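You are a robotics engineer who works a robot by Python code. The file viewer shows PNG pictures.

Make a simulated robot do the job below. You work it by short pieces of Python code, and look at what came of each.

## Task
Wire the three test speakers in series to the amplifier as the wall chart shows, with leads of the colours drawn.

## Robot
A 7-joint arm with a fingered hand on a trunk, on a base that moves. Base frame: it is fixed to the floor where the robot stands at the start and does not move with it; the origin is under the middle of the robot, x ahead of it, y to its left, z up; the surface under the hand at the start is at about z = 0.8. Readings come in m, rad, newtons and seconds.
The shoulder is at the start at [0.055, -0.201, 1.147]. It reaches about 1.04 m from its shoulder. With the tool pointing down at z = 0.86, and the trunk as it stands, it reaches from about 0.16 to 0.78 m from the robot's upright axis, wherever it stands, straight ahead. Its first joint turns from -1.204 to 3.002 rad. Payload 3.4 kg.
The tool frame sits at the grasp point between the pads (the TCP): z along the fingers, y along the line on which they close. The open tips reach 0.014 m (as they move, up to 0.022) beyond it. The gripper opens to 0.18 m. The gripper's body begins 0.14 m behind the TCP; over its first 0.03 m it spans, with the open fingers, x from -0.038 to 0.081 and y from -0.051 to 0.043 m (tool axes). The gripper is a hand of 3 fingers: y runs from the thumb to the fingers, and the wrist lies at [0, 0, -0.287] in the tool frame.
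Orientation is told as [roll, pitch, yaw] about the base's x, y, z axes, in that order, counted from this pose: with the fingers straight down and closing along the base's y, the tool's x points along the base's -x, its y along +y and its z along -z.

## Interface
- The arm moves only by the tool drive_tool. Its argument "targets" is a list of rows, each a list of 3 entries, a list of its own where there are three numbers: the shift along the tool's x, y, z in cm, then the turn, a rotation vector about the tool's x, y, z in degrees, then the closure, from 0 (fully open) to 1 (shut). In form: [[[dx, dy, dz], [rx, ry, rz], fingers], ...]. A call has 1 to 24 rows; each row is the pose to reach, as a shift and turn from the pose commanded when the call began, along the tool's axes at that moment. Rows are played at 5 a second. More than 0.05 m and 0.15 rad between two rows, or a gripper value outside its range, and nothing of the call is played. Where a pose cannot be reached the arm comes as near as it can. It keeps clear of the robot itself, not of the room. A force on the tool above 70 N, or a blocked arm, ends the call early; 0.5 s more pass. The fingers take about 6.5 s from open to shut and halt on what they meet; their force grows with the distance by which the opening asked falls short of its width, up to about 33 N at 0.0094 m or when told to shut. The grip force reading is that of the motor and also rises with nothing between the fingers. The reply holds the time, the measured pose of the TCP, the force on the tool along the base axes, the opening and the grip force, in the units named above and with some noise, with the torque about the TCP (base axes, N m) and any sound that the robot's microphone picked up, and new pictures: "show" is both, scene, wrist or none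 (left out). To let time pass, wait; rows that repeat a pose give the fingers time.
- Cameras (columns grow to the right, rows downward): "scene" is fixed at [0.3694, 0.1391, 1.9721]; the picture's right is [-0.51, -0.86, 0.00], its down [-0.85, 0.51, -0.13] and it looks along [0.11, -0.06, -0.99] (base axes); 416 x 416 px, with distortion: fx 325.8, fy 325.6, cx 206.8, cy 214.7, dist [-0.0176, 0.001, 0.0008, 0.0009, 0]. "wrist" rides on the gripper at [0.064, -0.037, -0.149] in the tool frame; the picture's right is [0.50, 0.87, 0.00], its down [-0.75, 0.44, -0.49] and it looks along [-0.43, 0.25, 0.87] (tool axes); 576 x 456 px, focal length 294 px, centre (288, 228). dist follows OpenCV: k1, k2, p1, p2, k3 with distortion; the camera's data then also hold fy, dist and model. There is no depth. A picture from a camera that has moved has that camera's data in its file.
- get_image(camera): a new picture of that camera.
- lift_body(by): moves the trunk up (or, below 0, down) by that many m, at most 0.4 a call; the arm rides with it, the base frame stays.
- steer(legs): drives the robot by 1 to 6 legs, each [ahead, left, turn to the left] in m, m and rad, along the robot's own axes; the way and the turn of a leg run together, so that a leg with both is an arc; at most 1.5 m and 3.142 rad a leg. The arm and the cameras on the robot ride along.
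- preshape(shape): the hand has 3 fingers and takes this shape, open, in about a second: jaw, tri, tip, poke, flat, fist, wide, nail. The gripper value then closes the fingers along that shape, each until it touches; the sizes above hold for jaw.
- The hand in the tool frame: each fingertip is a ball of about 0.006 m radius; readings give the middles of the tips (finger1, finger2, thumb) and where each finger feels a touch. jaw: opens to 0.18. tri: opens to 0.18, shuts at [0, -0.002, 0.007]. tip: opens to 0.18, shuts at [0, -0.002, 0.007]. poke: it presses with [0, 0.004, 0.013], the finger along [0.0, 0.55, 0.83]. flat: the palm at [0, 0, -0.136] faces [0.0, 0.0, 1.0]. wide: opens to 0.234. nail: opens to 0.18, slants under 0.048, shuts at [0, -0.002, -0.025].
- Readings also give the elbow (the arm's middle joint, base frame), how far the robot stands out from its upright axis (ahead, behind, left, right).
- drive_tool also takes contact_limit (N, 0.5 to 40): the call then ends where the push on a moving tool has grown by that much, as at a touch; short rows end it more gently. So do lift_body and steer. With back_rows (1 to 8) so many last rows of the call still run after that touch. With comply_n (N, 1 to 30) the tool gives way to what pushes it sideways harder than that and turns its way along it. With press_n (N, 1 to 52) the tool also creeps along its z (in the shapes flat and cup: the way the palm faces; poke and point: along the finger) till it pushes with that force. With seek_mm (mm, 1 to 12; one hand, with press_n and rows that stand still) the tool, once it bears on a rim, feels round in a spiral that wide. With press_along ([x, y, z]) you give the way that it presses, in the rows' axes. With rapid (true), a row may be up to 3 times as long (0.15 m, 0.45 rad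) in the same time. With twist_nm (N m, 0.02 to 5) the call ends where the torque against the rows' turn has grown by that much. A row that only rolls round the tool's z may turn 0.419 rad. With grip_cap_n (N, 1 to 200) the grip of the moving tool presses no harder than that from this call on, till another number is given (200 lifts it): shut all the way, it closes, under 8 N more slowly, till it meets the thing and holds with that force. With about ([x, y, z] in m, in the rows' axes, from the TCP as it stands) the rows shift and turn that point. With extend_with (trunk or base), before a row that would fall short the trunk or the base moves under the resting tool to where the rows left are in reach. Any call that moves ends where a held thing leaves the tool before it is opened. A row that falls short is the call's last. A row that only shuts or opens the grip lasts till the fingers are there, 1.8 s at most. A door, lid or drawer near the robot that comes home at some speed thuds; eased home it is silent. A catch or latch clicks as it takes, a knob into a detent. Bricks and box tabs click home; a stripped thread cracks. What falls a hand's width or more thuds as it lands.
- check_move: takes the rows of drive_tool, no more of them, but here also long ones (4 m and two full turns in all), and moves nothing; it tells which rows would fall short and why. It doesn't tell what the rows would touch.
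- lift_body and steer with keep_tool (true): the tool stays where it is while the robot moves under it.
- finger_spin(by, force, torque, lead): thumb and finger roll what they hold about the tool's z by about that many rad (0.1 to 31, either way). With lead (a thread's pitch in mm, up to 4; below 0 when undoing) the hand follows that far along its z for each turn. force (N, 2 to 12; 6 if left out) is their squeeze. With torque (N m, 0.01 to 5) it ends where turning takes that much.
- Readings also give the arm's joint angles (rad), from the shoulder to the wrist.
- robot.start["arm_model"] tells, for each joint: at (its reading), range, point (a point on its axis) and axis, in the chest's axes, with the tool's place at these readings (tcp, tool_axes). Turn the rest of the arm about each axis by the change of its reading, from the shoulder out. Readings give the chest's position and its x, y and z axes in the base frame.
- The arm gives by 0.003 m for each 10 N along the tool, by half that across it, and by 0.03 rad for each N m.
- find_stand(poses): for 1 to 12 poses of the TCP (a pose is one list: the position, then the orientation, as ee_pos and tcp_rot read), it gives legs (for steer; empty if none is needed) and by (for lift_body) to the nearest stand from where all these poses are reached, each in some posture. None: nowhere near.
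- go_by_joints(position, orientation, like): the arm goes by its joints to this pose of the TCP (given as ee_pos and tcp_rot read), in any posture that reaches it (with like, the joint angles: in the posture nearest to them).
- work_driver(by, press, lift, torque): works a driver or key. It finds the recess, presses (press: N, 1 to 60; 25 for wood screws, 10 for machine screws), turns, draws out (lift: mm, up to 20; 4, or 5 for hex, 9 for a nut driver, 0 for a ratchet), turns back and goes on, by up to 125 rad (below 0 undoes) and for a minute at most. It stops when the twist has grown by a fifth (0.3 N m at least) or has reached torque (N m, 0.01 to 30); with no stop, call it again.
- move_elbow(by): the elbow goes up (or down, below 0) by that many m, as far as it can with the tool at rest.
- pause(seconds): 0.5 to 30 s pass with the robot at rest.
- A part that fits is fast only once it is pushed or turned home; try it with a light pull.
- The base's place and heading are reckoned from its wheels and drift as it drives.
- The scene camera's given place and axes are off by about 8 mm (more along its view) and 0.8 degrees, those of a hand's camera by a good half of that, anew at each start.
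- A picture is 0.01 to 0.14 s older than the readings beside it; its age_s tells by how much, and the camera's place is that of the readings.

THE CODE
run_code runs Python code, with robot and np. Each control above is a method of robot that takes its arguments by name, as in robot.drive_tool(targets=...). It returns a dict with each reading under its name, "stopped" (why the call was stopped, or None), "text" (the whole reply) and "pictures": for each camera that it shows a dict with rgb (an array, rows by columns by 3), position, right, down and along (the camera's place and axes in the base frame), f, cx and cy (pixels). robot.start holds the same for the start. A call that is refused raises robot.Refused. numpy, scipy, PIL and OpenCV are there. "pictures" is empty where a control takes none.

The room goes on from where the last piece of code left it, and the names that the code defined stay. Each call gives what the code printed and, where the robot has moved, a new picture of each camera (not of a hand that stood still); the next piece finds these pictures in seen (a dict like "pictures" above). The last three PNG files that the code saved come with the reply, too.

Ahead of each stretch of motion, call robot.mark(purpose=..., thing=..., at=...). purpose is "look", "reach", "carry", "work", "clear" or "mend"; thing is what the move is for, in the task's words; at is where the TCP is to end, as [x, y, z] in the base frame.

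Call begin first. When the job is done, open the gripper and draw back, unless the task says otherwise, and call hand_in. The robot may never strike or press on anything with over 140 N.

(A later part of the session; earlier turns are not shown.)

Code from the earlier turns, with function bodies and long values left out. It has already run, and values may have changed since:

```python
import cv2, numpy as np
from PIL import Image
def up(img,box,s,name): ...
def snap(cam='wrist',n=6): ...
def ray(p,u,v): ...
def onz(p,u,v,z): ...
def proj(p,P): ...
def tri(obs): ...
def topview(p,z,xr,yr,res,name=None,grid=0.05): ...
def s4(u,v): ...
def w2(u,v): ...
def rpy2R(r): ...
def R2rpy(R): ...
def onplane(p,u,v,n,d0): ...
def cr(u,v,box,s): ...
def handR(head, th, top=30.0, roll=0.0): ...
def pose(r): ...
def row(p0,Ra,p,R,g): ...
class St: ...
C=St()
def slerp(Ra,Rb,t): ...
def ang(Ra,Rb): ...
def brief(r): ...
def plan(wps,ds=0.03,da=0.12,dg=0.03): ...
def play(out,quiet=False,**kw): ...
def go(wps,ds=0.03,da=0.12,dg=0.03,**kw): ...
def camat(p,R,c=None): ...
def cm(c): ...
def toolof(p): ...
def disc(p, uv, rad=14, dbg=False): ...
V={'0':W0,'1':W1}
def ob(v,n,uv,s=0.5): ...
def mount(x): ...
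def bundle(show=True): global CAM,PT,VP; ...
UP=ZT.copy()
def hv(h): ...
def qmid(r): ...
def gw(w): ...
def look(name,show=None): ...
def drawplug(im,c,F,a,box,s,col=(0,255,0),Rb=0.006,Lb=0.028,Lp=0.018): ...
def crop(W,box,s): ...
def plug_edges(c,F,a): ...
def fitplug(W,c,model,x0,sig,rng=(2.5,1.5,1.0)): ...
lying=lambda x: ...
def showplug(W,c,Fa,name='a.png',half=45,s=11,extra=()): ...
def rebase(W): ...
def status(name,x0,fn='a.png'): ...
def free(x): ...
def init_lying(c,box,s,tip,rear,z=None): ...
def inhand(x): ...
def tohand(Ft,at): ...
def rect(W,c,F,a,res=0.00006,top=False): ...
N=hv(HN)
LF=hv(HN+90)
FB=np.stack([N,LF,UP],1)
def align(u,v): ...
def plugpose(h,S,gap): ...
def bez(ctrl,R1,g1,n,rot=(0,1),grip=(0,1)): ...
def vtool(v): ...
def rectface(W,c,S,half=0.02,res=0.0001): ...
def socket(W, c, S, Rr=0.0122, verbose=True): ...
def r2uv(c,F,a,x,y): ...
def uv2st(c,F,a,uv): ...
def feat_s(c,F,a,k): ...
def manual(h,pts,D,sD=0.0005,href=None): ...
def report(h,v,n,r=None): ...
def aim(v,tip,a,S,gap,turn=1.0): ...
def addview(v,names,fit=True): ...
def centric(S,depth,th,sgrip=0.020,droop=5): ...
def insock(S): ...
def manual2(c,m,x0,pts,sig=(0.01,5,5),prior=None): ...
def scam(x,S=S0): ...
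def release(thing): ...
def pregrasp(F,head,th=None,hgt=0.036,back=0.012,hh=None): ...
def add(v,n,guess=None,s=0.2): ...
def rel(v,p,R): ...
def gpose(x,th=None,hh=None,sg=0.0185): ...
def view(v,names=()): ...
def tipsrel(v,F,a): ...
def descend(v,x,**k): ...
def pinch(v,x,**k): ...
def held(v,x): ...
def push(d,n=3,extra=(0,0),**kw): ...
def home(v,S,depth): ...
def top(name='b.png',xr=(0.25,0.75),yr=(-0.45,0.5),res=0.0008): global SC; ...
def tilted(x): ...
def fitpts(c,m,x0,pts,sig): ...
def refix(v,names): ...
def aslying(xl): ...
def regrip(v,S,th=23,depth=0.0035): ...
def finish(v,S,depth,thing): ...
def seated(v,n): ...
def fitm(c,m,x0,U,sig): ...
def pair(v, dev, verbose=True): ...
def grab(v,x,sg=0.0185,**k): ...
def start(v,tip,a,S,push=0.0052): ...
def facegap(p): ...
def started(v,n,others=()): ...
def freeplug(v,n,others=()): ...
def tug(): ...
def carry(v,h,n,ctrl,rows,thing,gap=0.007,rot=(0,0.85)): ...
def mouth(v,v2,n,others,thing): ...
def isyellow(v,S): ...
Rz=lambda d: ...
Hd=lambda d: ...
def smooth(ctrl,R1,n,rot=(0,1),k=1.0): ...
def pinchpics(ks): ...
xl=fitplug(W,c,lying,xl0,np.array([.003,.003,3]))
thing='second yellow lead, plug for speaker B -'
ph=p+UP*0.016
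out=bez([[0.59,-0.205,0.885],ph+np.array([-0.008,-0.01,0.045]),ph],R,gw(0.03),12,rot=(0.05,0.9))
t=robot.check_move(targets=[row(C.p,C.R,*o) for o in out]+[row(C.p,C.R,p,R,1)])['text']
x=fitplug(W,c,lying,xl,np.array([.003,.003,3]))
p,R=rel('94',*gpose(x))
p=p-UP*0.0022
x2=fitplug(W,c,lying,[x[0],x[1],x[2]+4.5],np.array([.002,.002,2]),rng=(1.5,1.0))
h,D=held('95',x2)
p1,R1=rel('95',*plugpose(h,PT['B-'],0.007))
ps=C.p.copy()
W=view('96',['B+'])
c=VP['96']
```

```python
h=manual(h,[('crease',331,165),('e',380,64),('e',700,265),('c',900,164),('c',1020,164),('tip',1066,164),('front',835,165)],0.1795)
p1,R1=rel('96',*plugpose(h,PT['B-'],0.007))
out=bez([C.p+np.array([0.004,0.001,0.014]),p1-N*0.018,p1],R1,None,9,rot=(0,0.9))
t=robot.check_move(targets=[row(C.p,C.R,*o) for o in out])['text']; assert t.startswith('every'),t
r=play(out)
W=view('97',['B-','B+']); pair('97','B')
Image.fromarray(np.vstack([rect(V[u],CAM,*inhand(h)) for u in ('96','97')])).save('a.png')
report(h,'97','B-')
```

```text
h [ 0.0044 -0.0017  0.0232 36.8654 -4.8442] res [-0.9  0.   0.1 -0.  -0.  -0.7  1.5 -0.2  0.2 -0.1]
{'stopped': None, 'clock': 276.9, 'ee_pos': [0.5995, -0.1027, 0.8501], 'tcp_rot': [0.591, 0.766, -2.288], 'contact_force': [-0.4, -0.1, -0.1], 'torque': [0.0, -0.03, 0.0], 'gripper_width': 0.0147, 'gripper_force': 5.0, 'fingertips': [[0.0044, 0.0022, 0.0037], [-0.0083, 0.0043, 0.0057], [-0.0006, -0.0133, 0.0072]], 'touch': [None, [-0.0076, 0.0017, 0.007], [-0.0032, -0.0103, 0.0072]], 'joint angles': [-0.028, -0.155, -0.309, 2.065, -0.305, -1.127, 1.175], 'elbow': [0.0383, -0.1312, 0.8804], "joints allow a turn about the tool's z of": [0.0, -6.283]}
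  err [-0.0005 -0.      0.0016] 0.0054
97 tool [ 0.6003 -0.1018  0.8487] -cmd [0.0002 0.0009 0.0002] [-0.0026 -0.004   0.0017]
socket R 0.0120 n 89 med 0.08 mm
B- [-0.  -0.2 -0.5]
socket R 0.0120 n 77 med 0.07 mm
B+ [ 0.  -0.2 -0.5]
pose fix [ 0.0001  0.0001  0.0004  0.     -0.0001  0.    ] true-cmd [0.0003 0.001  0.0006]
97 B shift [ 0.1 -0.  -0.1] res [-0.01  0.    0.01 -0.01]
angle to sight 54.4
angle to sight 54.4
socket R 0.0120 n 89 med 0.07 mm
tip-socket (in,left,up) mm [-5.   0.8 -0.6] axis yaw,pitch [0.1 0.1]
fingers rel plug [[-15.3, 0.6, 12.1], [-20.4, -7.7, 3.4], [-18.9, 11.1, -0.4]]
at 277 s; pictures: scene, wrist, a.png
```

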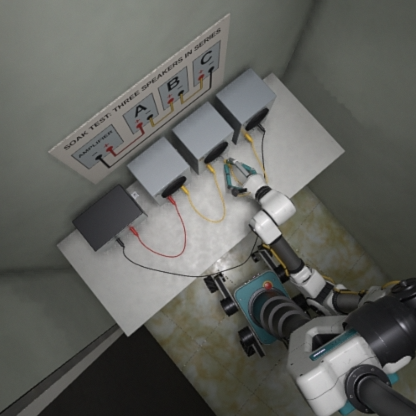

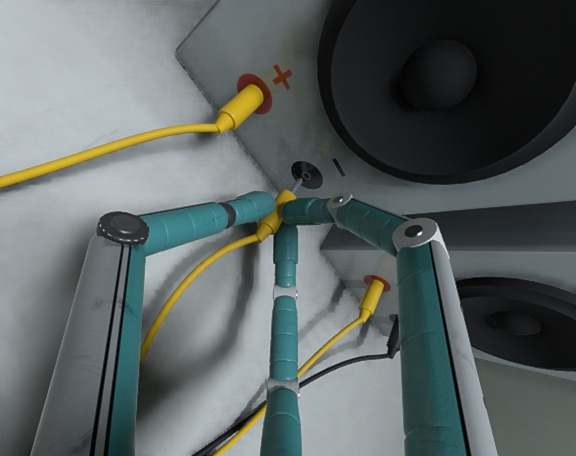

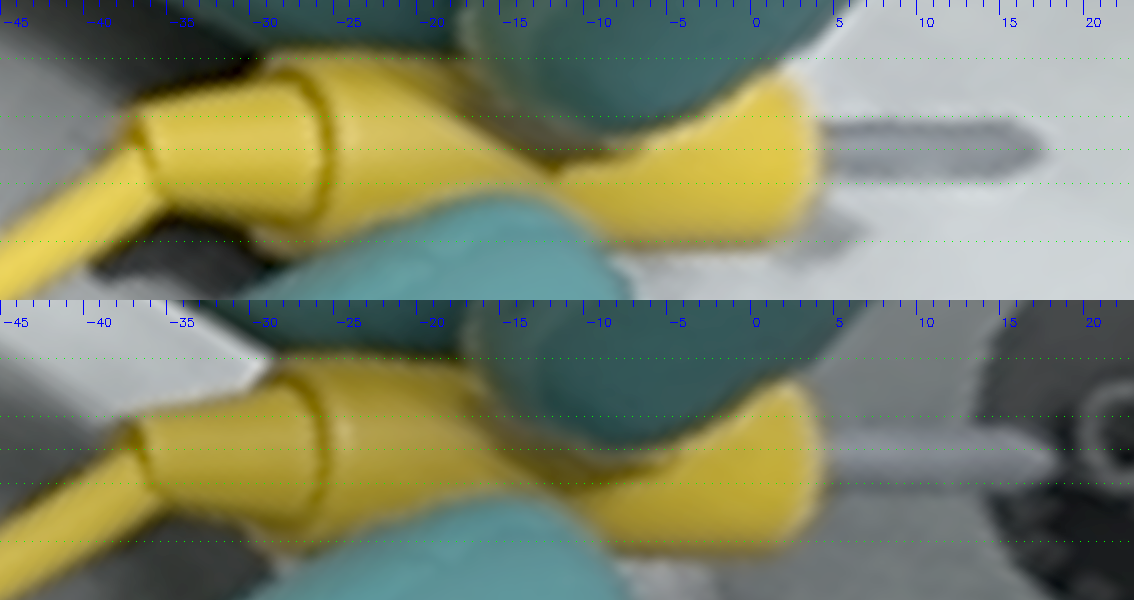

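```python
h=manual(h,[('crease',323,150),('e',380,48),('e',700,254),('c',900,156),('c',1010,157),('tip',1056,159),('front',827,155)],0.1795)
mouth('97','98','B-',['B+'],thing)
im=crop(V['98'],np.array([265,150,345,230]),10); Image.fromarray((255*(im/255.)**0.6).astype(np.uint8)).save('c.png')
```

```text
h [ 0.0045 -0.0021  0.0229 37.5785 -6.2005] res [-1.3  0.1  0.2  0.  -0.1 -1.   2.2 -0.4  0.1 -0.2]
socket R 0.0120 n 89 med 0.07 mm
tip-socket (in,left,up) mm [-5.1  1.7 -0.1] axis yaw,pitch [1.4 0.8]
fingers rel plug [[-15.1, 0.8, 12.0], [-20.5, -7.5, 3.6], [-18.5, 11.2, -0.6]]
None 5.1 0.0147 [None, [-0.0071, 0.001, 0.0063], [-0.0033, -0.0103, 0.007]]
98 tool [ 0.6045 -0.1031  0.8494] -cmd [ 0.001  -0.0003  0.0002] [ 0.0009 -0.0068  0.0011]
socket R 0.0119 n 88 med 0.05 mm
B- [-0.  -0.9 -0.1]
socket R 0.0120 n 77 med 0.05 mm
B+ [ 0.  -1.  -0.1]
pose fix [-0.0003  0.0009  0.0002  0.0001 -0.      0.0001] true-cmd [0.0007 0.0006 0.0005]
98 B shift [ 0.1 -0.1 -0.1] res [ 0.01 -0.01 -0.01  0.01]
socket R 0.0120 n 89 med 0.07 mm
tip-socket (in,left,up) mm [-1.4 -0.5  0. ] axis yaw,pitch [-0.   0.2]
fingers rel plug [[-15.1, 0.8, 12.0], [-20.5, -7.5, 3.6], [-18.5, 11.2, -0.6]]
angle to sight 55.6
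angle to sight 55.6
at 278 s; pictures: scene, wrist, a.png, c.png
```

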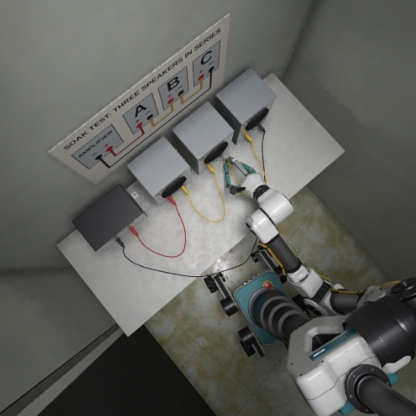

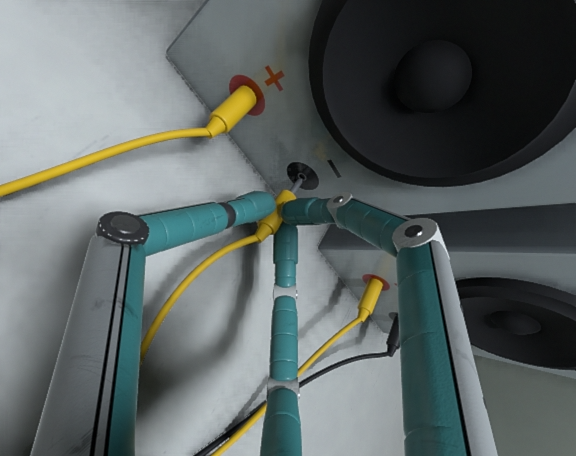

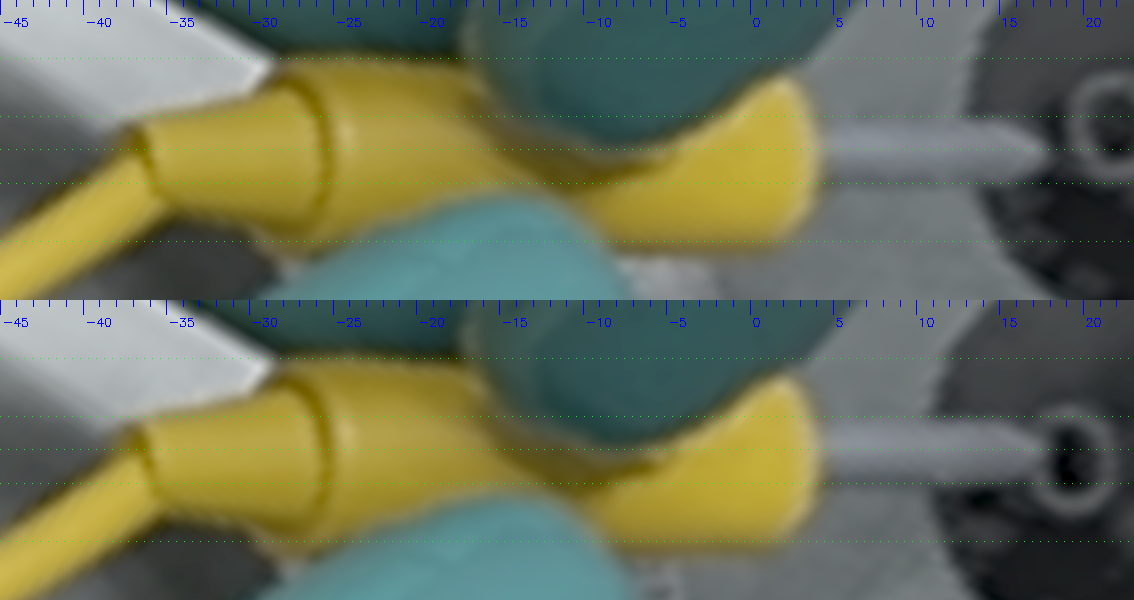

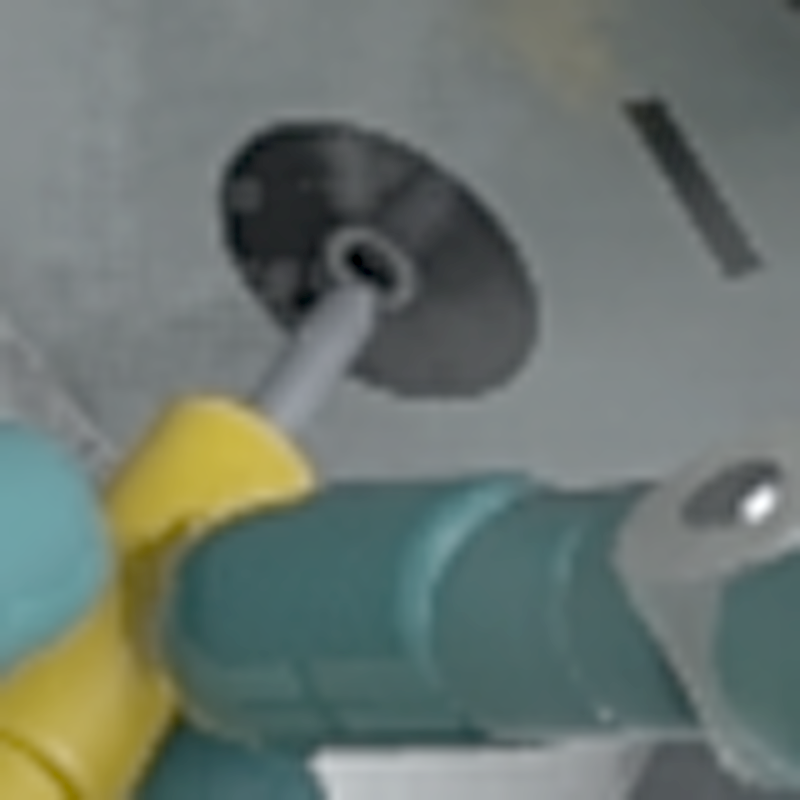

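```python
tip,a,S=report(h,'98','B-')
r=start('98',tip,a,S,0.0068)
S=started('99','B-',['B+'])
pair('99','B')
```

```text
socket R 0.0120 n 89 med 0.07 mm
tip-socket (in,left,up) mm [-1.4 -0.5  0. ] axis yaw,pitch [-0.   0.2]
fingers rel plug [[-15.1, 0.8, 12.0], [-20.5, -7.5, 3.6], [-18.5, 11.2, -0.6]]
corr [ 0.4  0.5 -0. ]
None force [-1.4162 -0.5695  0.2   ] grip 5.1 0.0148 None [0.051, -0.1248, 0.883]
99 tool [ 0.6108 -0.1026  0.8499] -cmd [-0.0007 -0.0017  0.0008] [-0.0002 -0.0043  0.001 ]
socket R 0.0120 n 84 med 0.07 mm
B- [ 0.  -0.9  0.3]
socket R 0.0121 n 77 med 0.04 mm
B+ [ 0.  -0.8  0.3]
pose fix [-0.      0.0008 -0.0004  0.      0.0001  0.0002] true-cmd [-0.0007 -0.0009  0.0004]
socket R 0.0120 n 85 med 0.08 mm
tip-socket (in,left,up) mm [ 5.1 -1.2 -0.2] axis yaw,pitch [-0.  0.]
fingers rel plug [[-15.1, 0.8, 12.0], [-20.5, -7.5, 3.6], [-18.5, 11.2, -0.6]]
angle to sight 55.6
angle to sight 55.9
expect crease at 330
99 B shift [-0.  0.  0.] res [ 0.01 -0.01 -0.01  0.01]
at 280 s; pictures: scene, wrist, a.png
```

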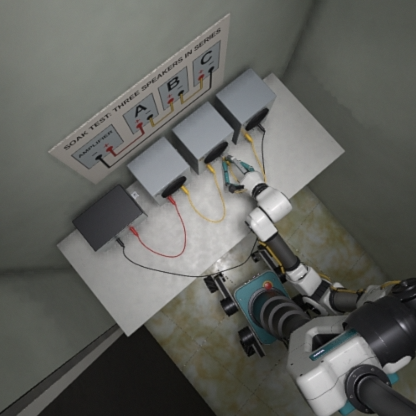

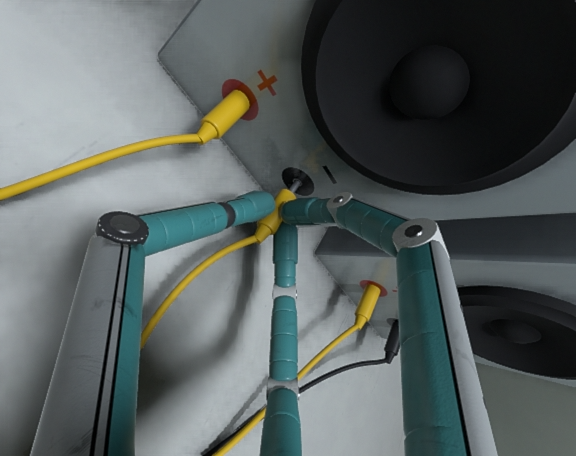

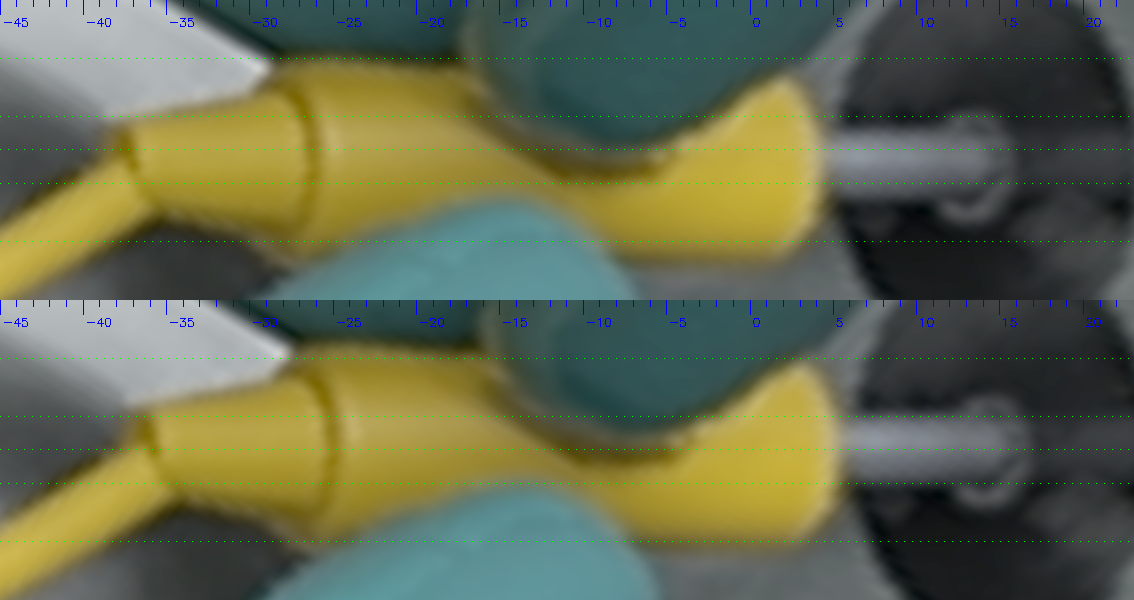

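```python
pn,Rn=centric(S,0.0043,23,sgrip=0.019,droop=2.0)
print(robot.check_move(targets=[row(C.p,C.R,pn,Rn,0.9),row(C.p,C.R,pn+N*0.022,Rn,1),row(C.p,C.R,pn-N*0.01+UP*0.035,Rn,0.8)])['text'])
r=go([(C.p+N*0.0015+LF*0.0003,None,None,1)],quiet=True); print(np.array(r['contact_force'])@FB,r['gripper_force'],r.get('touch'))
r=regrip('99',S,23,0.0043)
S=freeplug('100','B-',['B+'])
print(isyellow('100',S)); pair('100','B')
```

```text
every row is in reach
fingertips at the last pose, as now bent (base frame): [[0.601, -0.103, 0.88], [0.601, -0.112, 0.871], [0.597, -0.092, 0.869]]
[-1.2452  1.0244 -0.6   ] 5.1 [None, [-0.0085, -0.0008, 0.0063], [-0.0029, -0.01, 0.0085]]
None [-0.0067, -0.1677, 0.8771] [-0.143, -0.065, -0.29, 2.018, -0.222, -0.707, 1.154] None
100 tool [ 0.6067 -0.1023  0.8411] -cmd [ 0.0004 -0.0014  0.0005] [-0.0055  0.0005  0.0024]
socket R 0.0120 n 52 med 0.05 mm
B- [-0.  -0.2 -1. ]
socket R 0.0121 n 74 med 0.04 mm
B+ [-0.  -0.3 -1.1]
pose fix [ 0.      0.0003  0.001   0.0006 -0.0001 -0.0003] true-cmd [ 0.0005 -0.0011  0.0015]
socket R 0.0120 n 52 med 0.07 mm
tips rel plug [[-9.6, 0.2, 17.6], [-20.9, -16.6, -7.2], [-20.8, 15.2, -6.4]]
expect crease at 364 front 858
angle to sight 41.5
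True
100 B shift [ 0.1 -0.  -0.1] res [ 0.04 -0.02 -0.05  0.03]
at 283 s; pictures: scene, wrist, a.png
```

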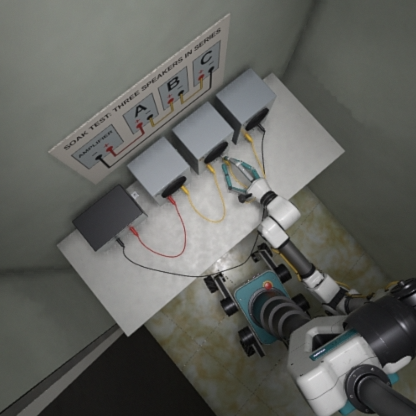

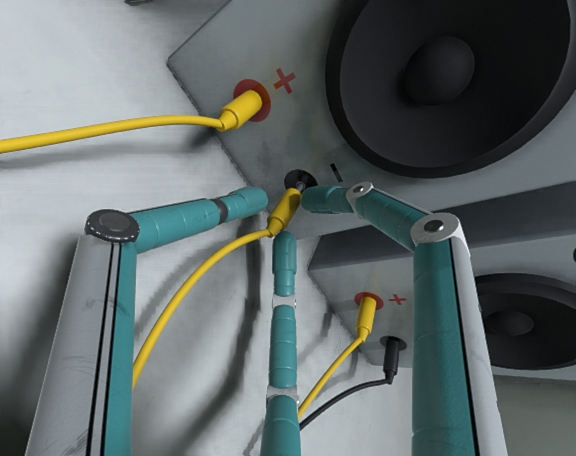

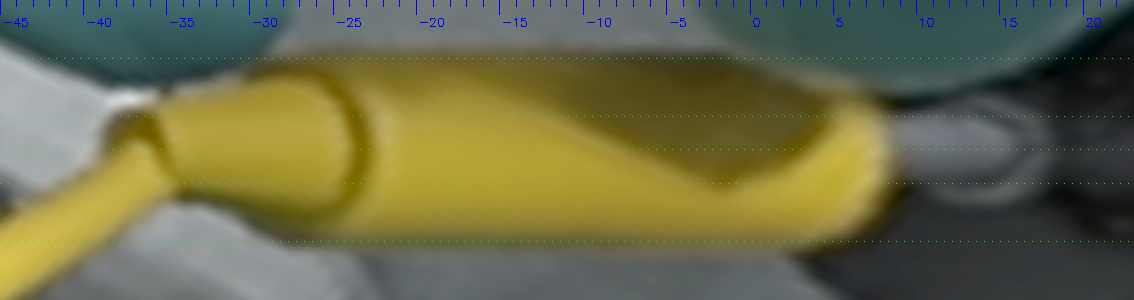

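```python
ok=finish('100',S,0.0046,thing); print(ok)
W=seated('101','B-')
```

```text
grip centre [-31.6  -0.5  -0.1]
force [-0.2213 -0.6419  0.99  ] grip 14.1 [[0.0076, 0.005, 0.0048], [-0.0084, 0.0051, 0.0051], [0.0005, -0.0115, 0.0048]] [[0.0062, 0.0036, 0.0073], [-0.0051, 0.002, 0.0051], [-0.0012, -0.0082, 0.0049]]
None force [-10.5937  -1.9124   2.75  ] grip 14.2 0.0179 heard snap elbow [0.0067, -0.1637, 0.8772]
pull [ 3.0396 -1.6254  0.64  ] None
{'stopped': None, 'clock': 289.9, 'ee_pos': [0.5964, -0.1019, 0.8778], 'tcp_rot': [0.866, 0.919, -1.997], 'contact_force': [0.2, 0.5, -0.2], 'torque': [0.01, 0.02, 0.02], 'gripper_width': 0.0341, 'gripper_force': 0.1, 'fingertips': [[0.0199, 0.012, 0.0076], [-0.02, 0.0122, 0.0066], [-0.0005, -0.0225, 0.0072]], 'joint angles': [-0.141, -0.058, -0.312, 2.115, -0.227, -0.806, 1.154], 'elbow': [-0.007, -0.1686, 0.8742], "joints allow a turn about the tool's z of": [0.175, -6.283]}
  err [0.     0.0001 0.0019] 0.004
True
101 tool [ 0.5976 -0.103   0.8771] -cmd [ 0.0012 -0.001   0.0011] [-0.0033 -0.0029  0.0032]
socket R 0.0120 n 59 med 0.05 mm
B- [-0.  -1.3  0.9]
pose fix [-0.0003  0.0013 -0.0008  0.0003  0.0003  0.0004] true-cmd [0.0009 0.0003 0.0004]
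angle to sight 41.8
at 290 s; pictures: scene, wrist, a.png, b.png
```

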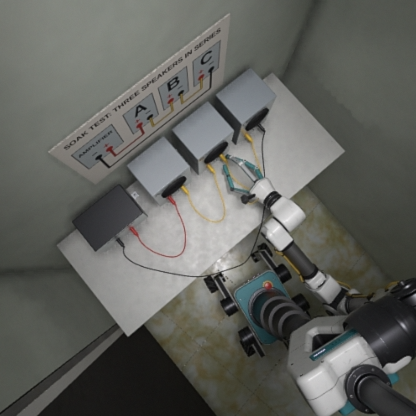

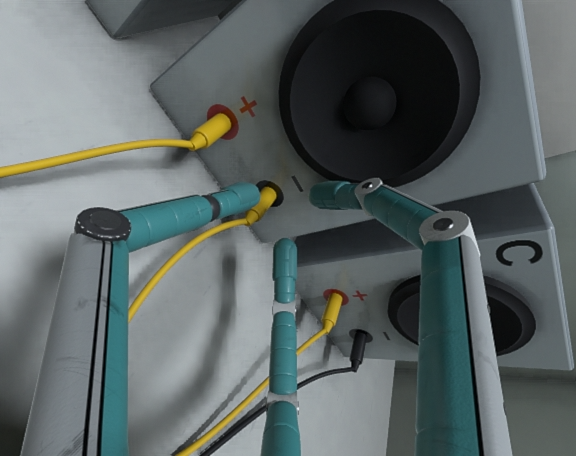

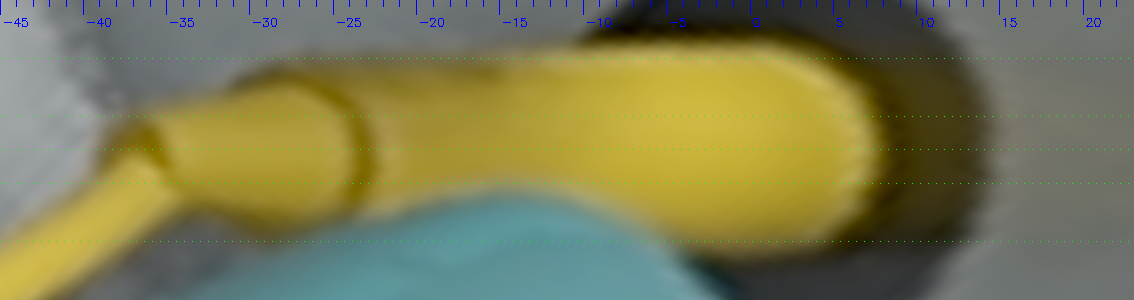

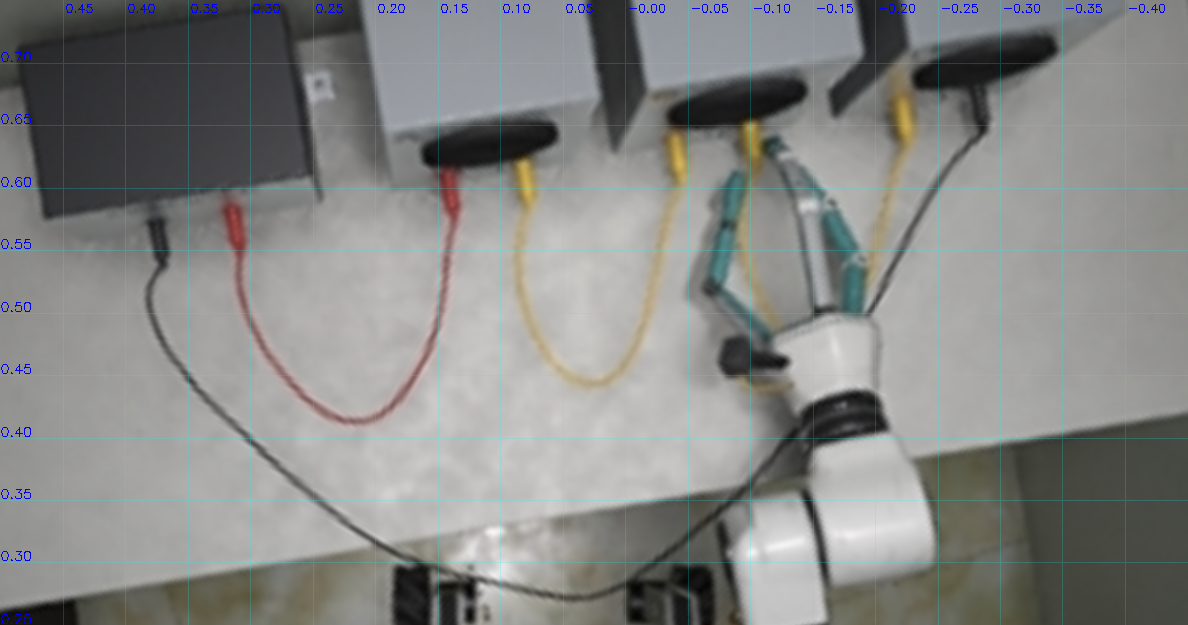

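```python
for pe,hd,th in [((0.47,-0.19,0.94),35,32),((0.48,-0.19,0.93),35,32),((0.50,-0.17,0.93),30,30)]:
    out=bez([C.p+np.array([-0.04,-0.01,0.035]),pe],handR(hd,th),0.0,10,grip=(0.25,1))
    t=robot.check_move(targets=[row(C.p,C.R,*o) for o in out])['text']; print(pe,t)
    if t.startswith('every'): break
assert t.startswith('every')
robot.mark(purpose='clear',thing='the wired speakers',at=list(pe))
r=play(out)
W=look('102'); top()
Image.fromarray(W['rgb']).resize((1152,912),Image.LANCZOS).save('a.png')
sc=np.mean([robot.get_image(camera='scene')['pictures']['scene']['rgb'].astype(float) for _ in range(6)],0).astype(np.uint8)
s0=robot.start['pictures']['scene']['rgb']
f=lambda im: np.array(Image.fromarray(im).resize((1664,1664),Image.LANCZOS).rotate(-40,Image.BICUBIC,center=(760,700)).crop((100,130,1420,1150)).resize((990,765)))
Image.fromarray(np.hstack([f(s0),f(sc)])).save('c.png')
```

```text
(0.47, -0.19, 0.94) every row is in reach
fingertips at the last pose, as now bent (base frame): [[0.485, -0.18, 0.957], [0.481, -0.207, 0.928], [0.458, -0.174, 0.928]]
{'stopped': None, 'clock': 292.8, 'ee_pos': [0.4693, -0.1916, 0.9414], 'tcp_rot': [0.673, 0.826, -1.702], 'contact_force': [-0.5, 0.4, -0.2], 'torque': [0.01, -0.02, -0.03], 'gripper_width': 0.167, 'gripper_force': 0.0, 'fingertips': [[0.0775, 0.0439, 0.0076], [-0.0766, 0.0452, 0.0074], [0.0006, -0.0889, 0.0083]], 'joint angles': [-0.456, 1.208, -0.178, 2.517, 0.297, -0.548, 1.681], 'elbow': [-0.0097, -0.5598, 1.119], "joints allow a turn about the tool's z of": [1.222, -5.585]}
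  err [-0.0007 -0.0016  0.0014] 0.0025
102 tool [ 0.4685 -0.1914  0.9414] -cmd [-0.0015 -0.0014  0.0014] [-0.0002 -0.0004  0.0014]
at 293 s; pictures: scene, wrist, b.png, a.png, c.png
```

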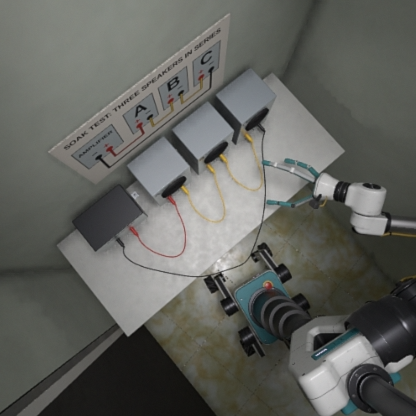

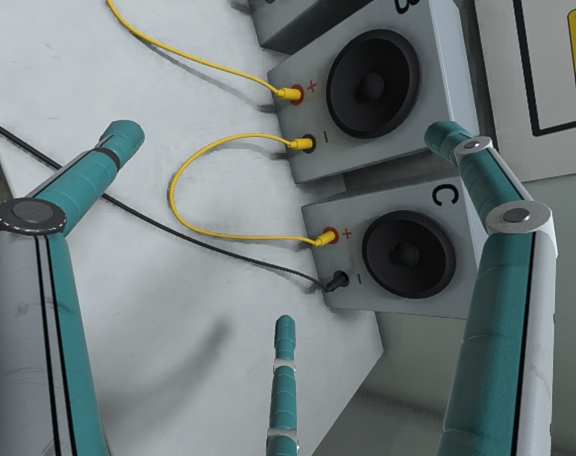

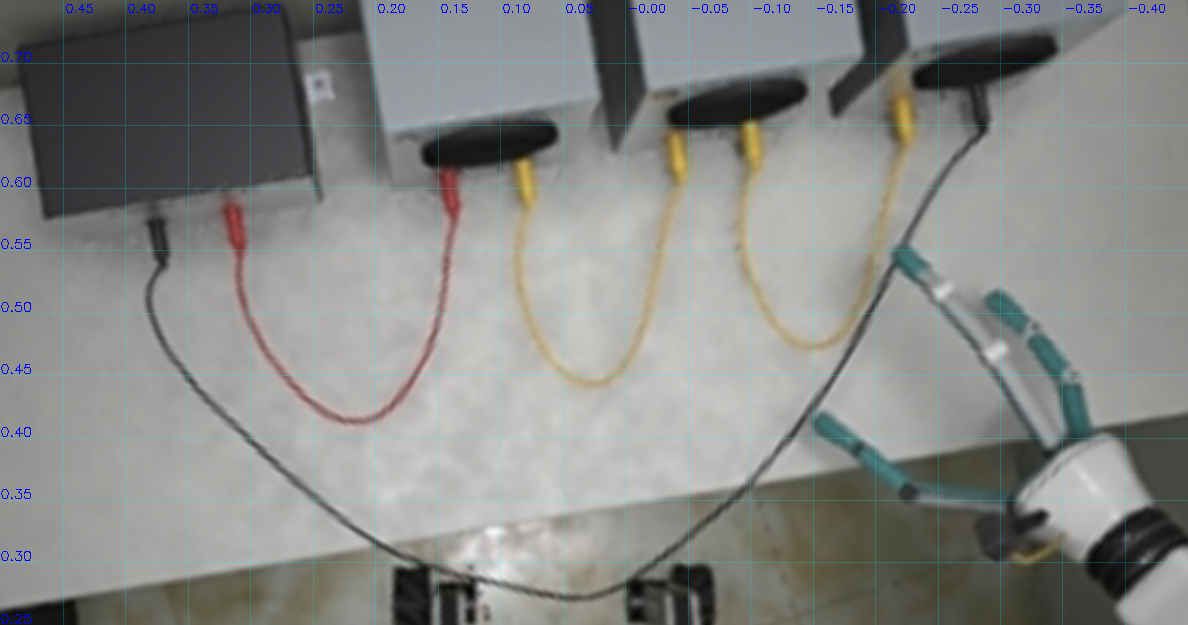

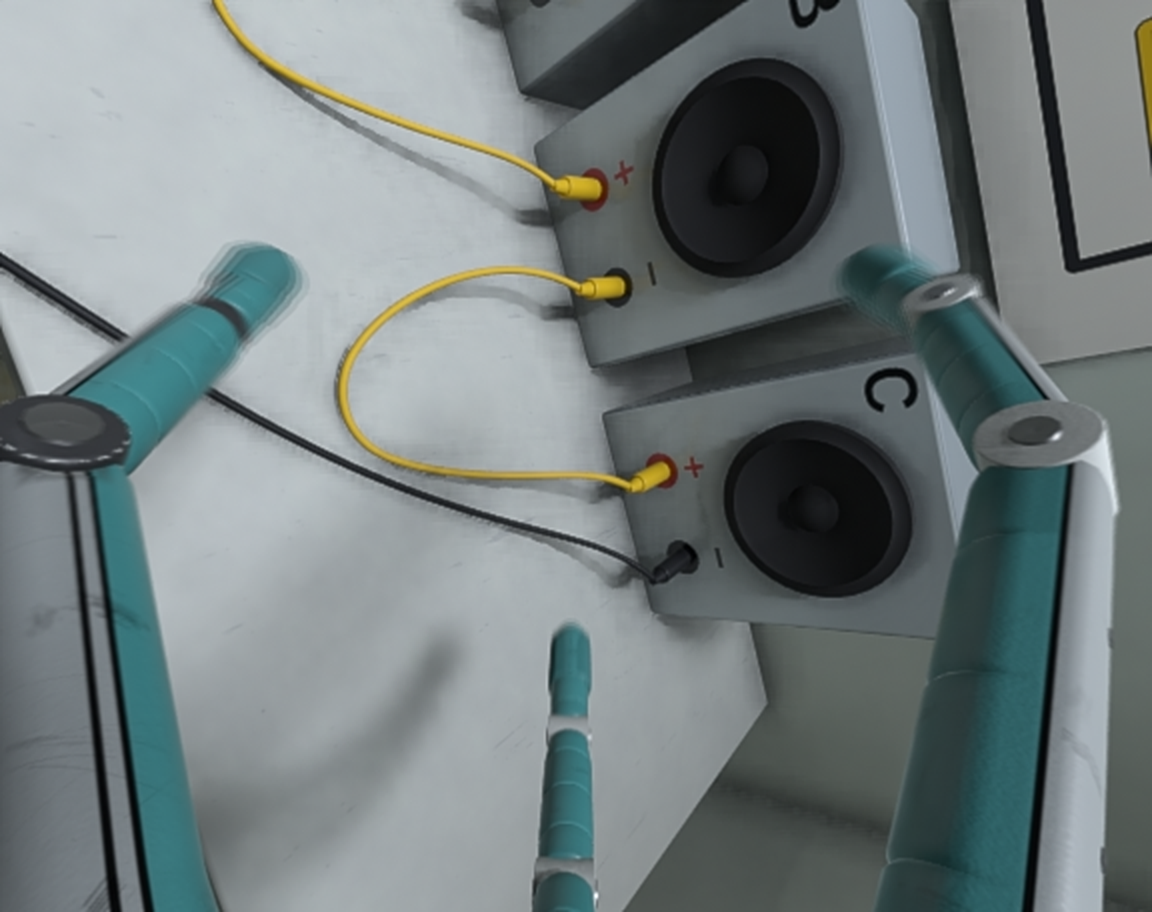

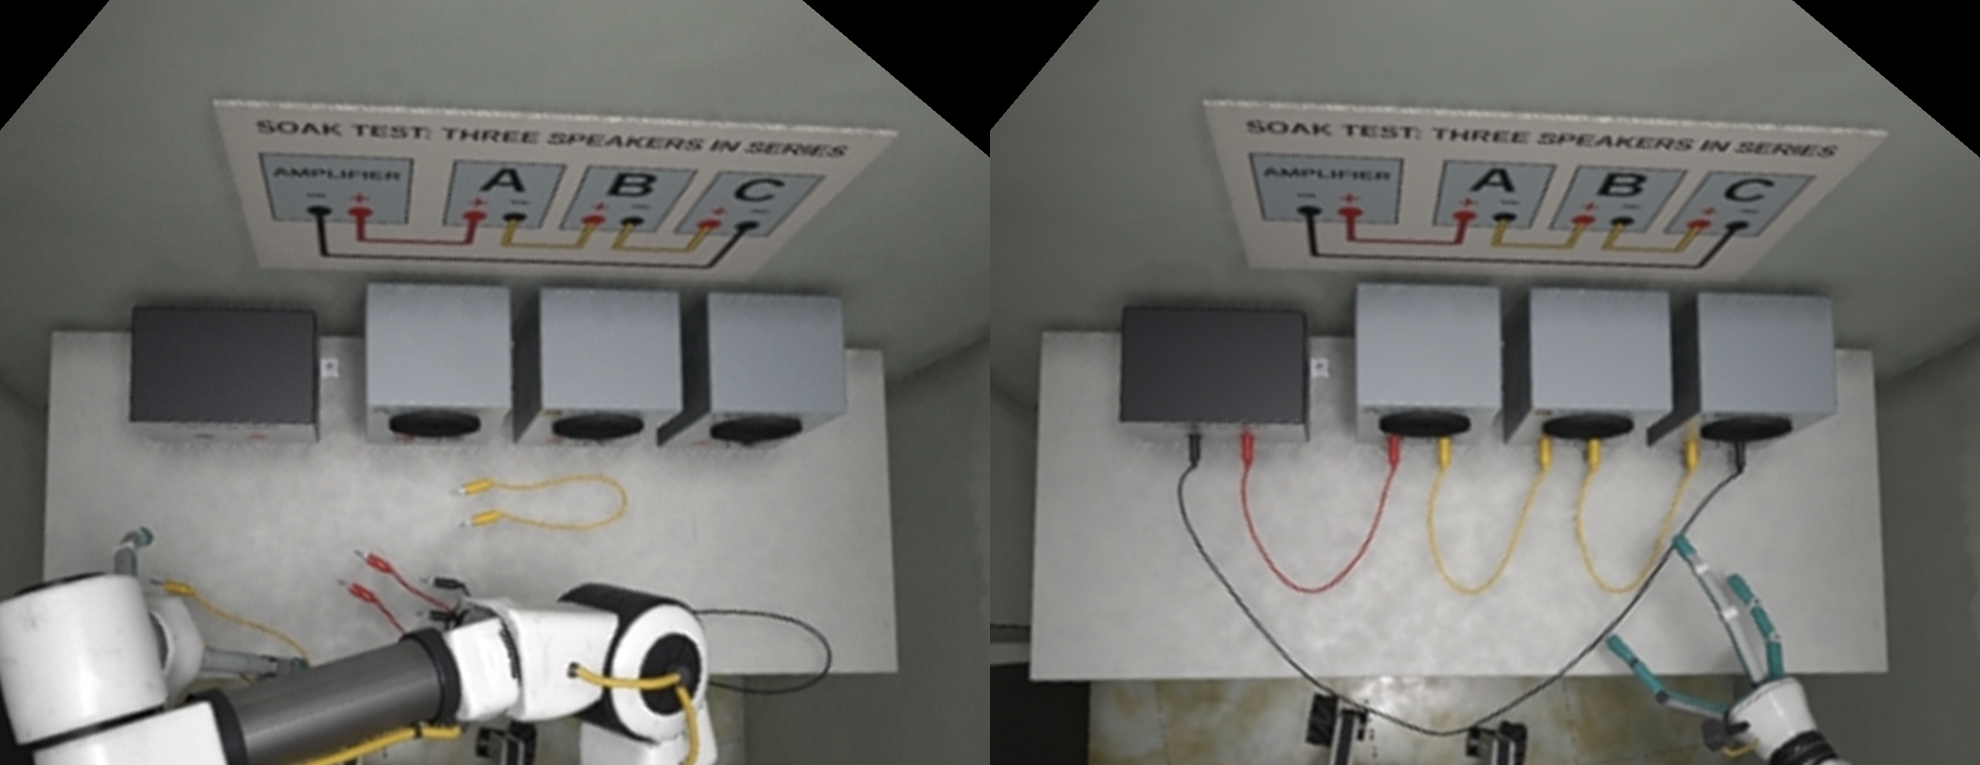

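Request:
hand_in()

```text
Handed in.
```

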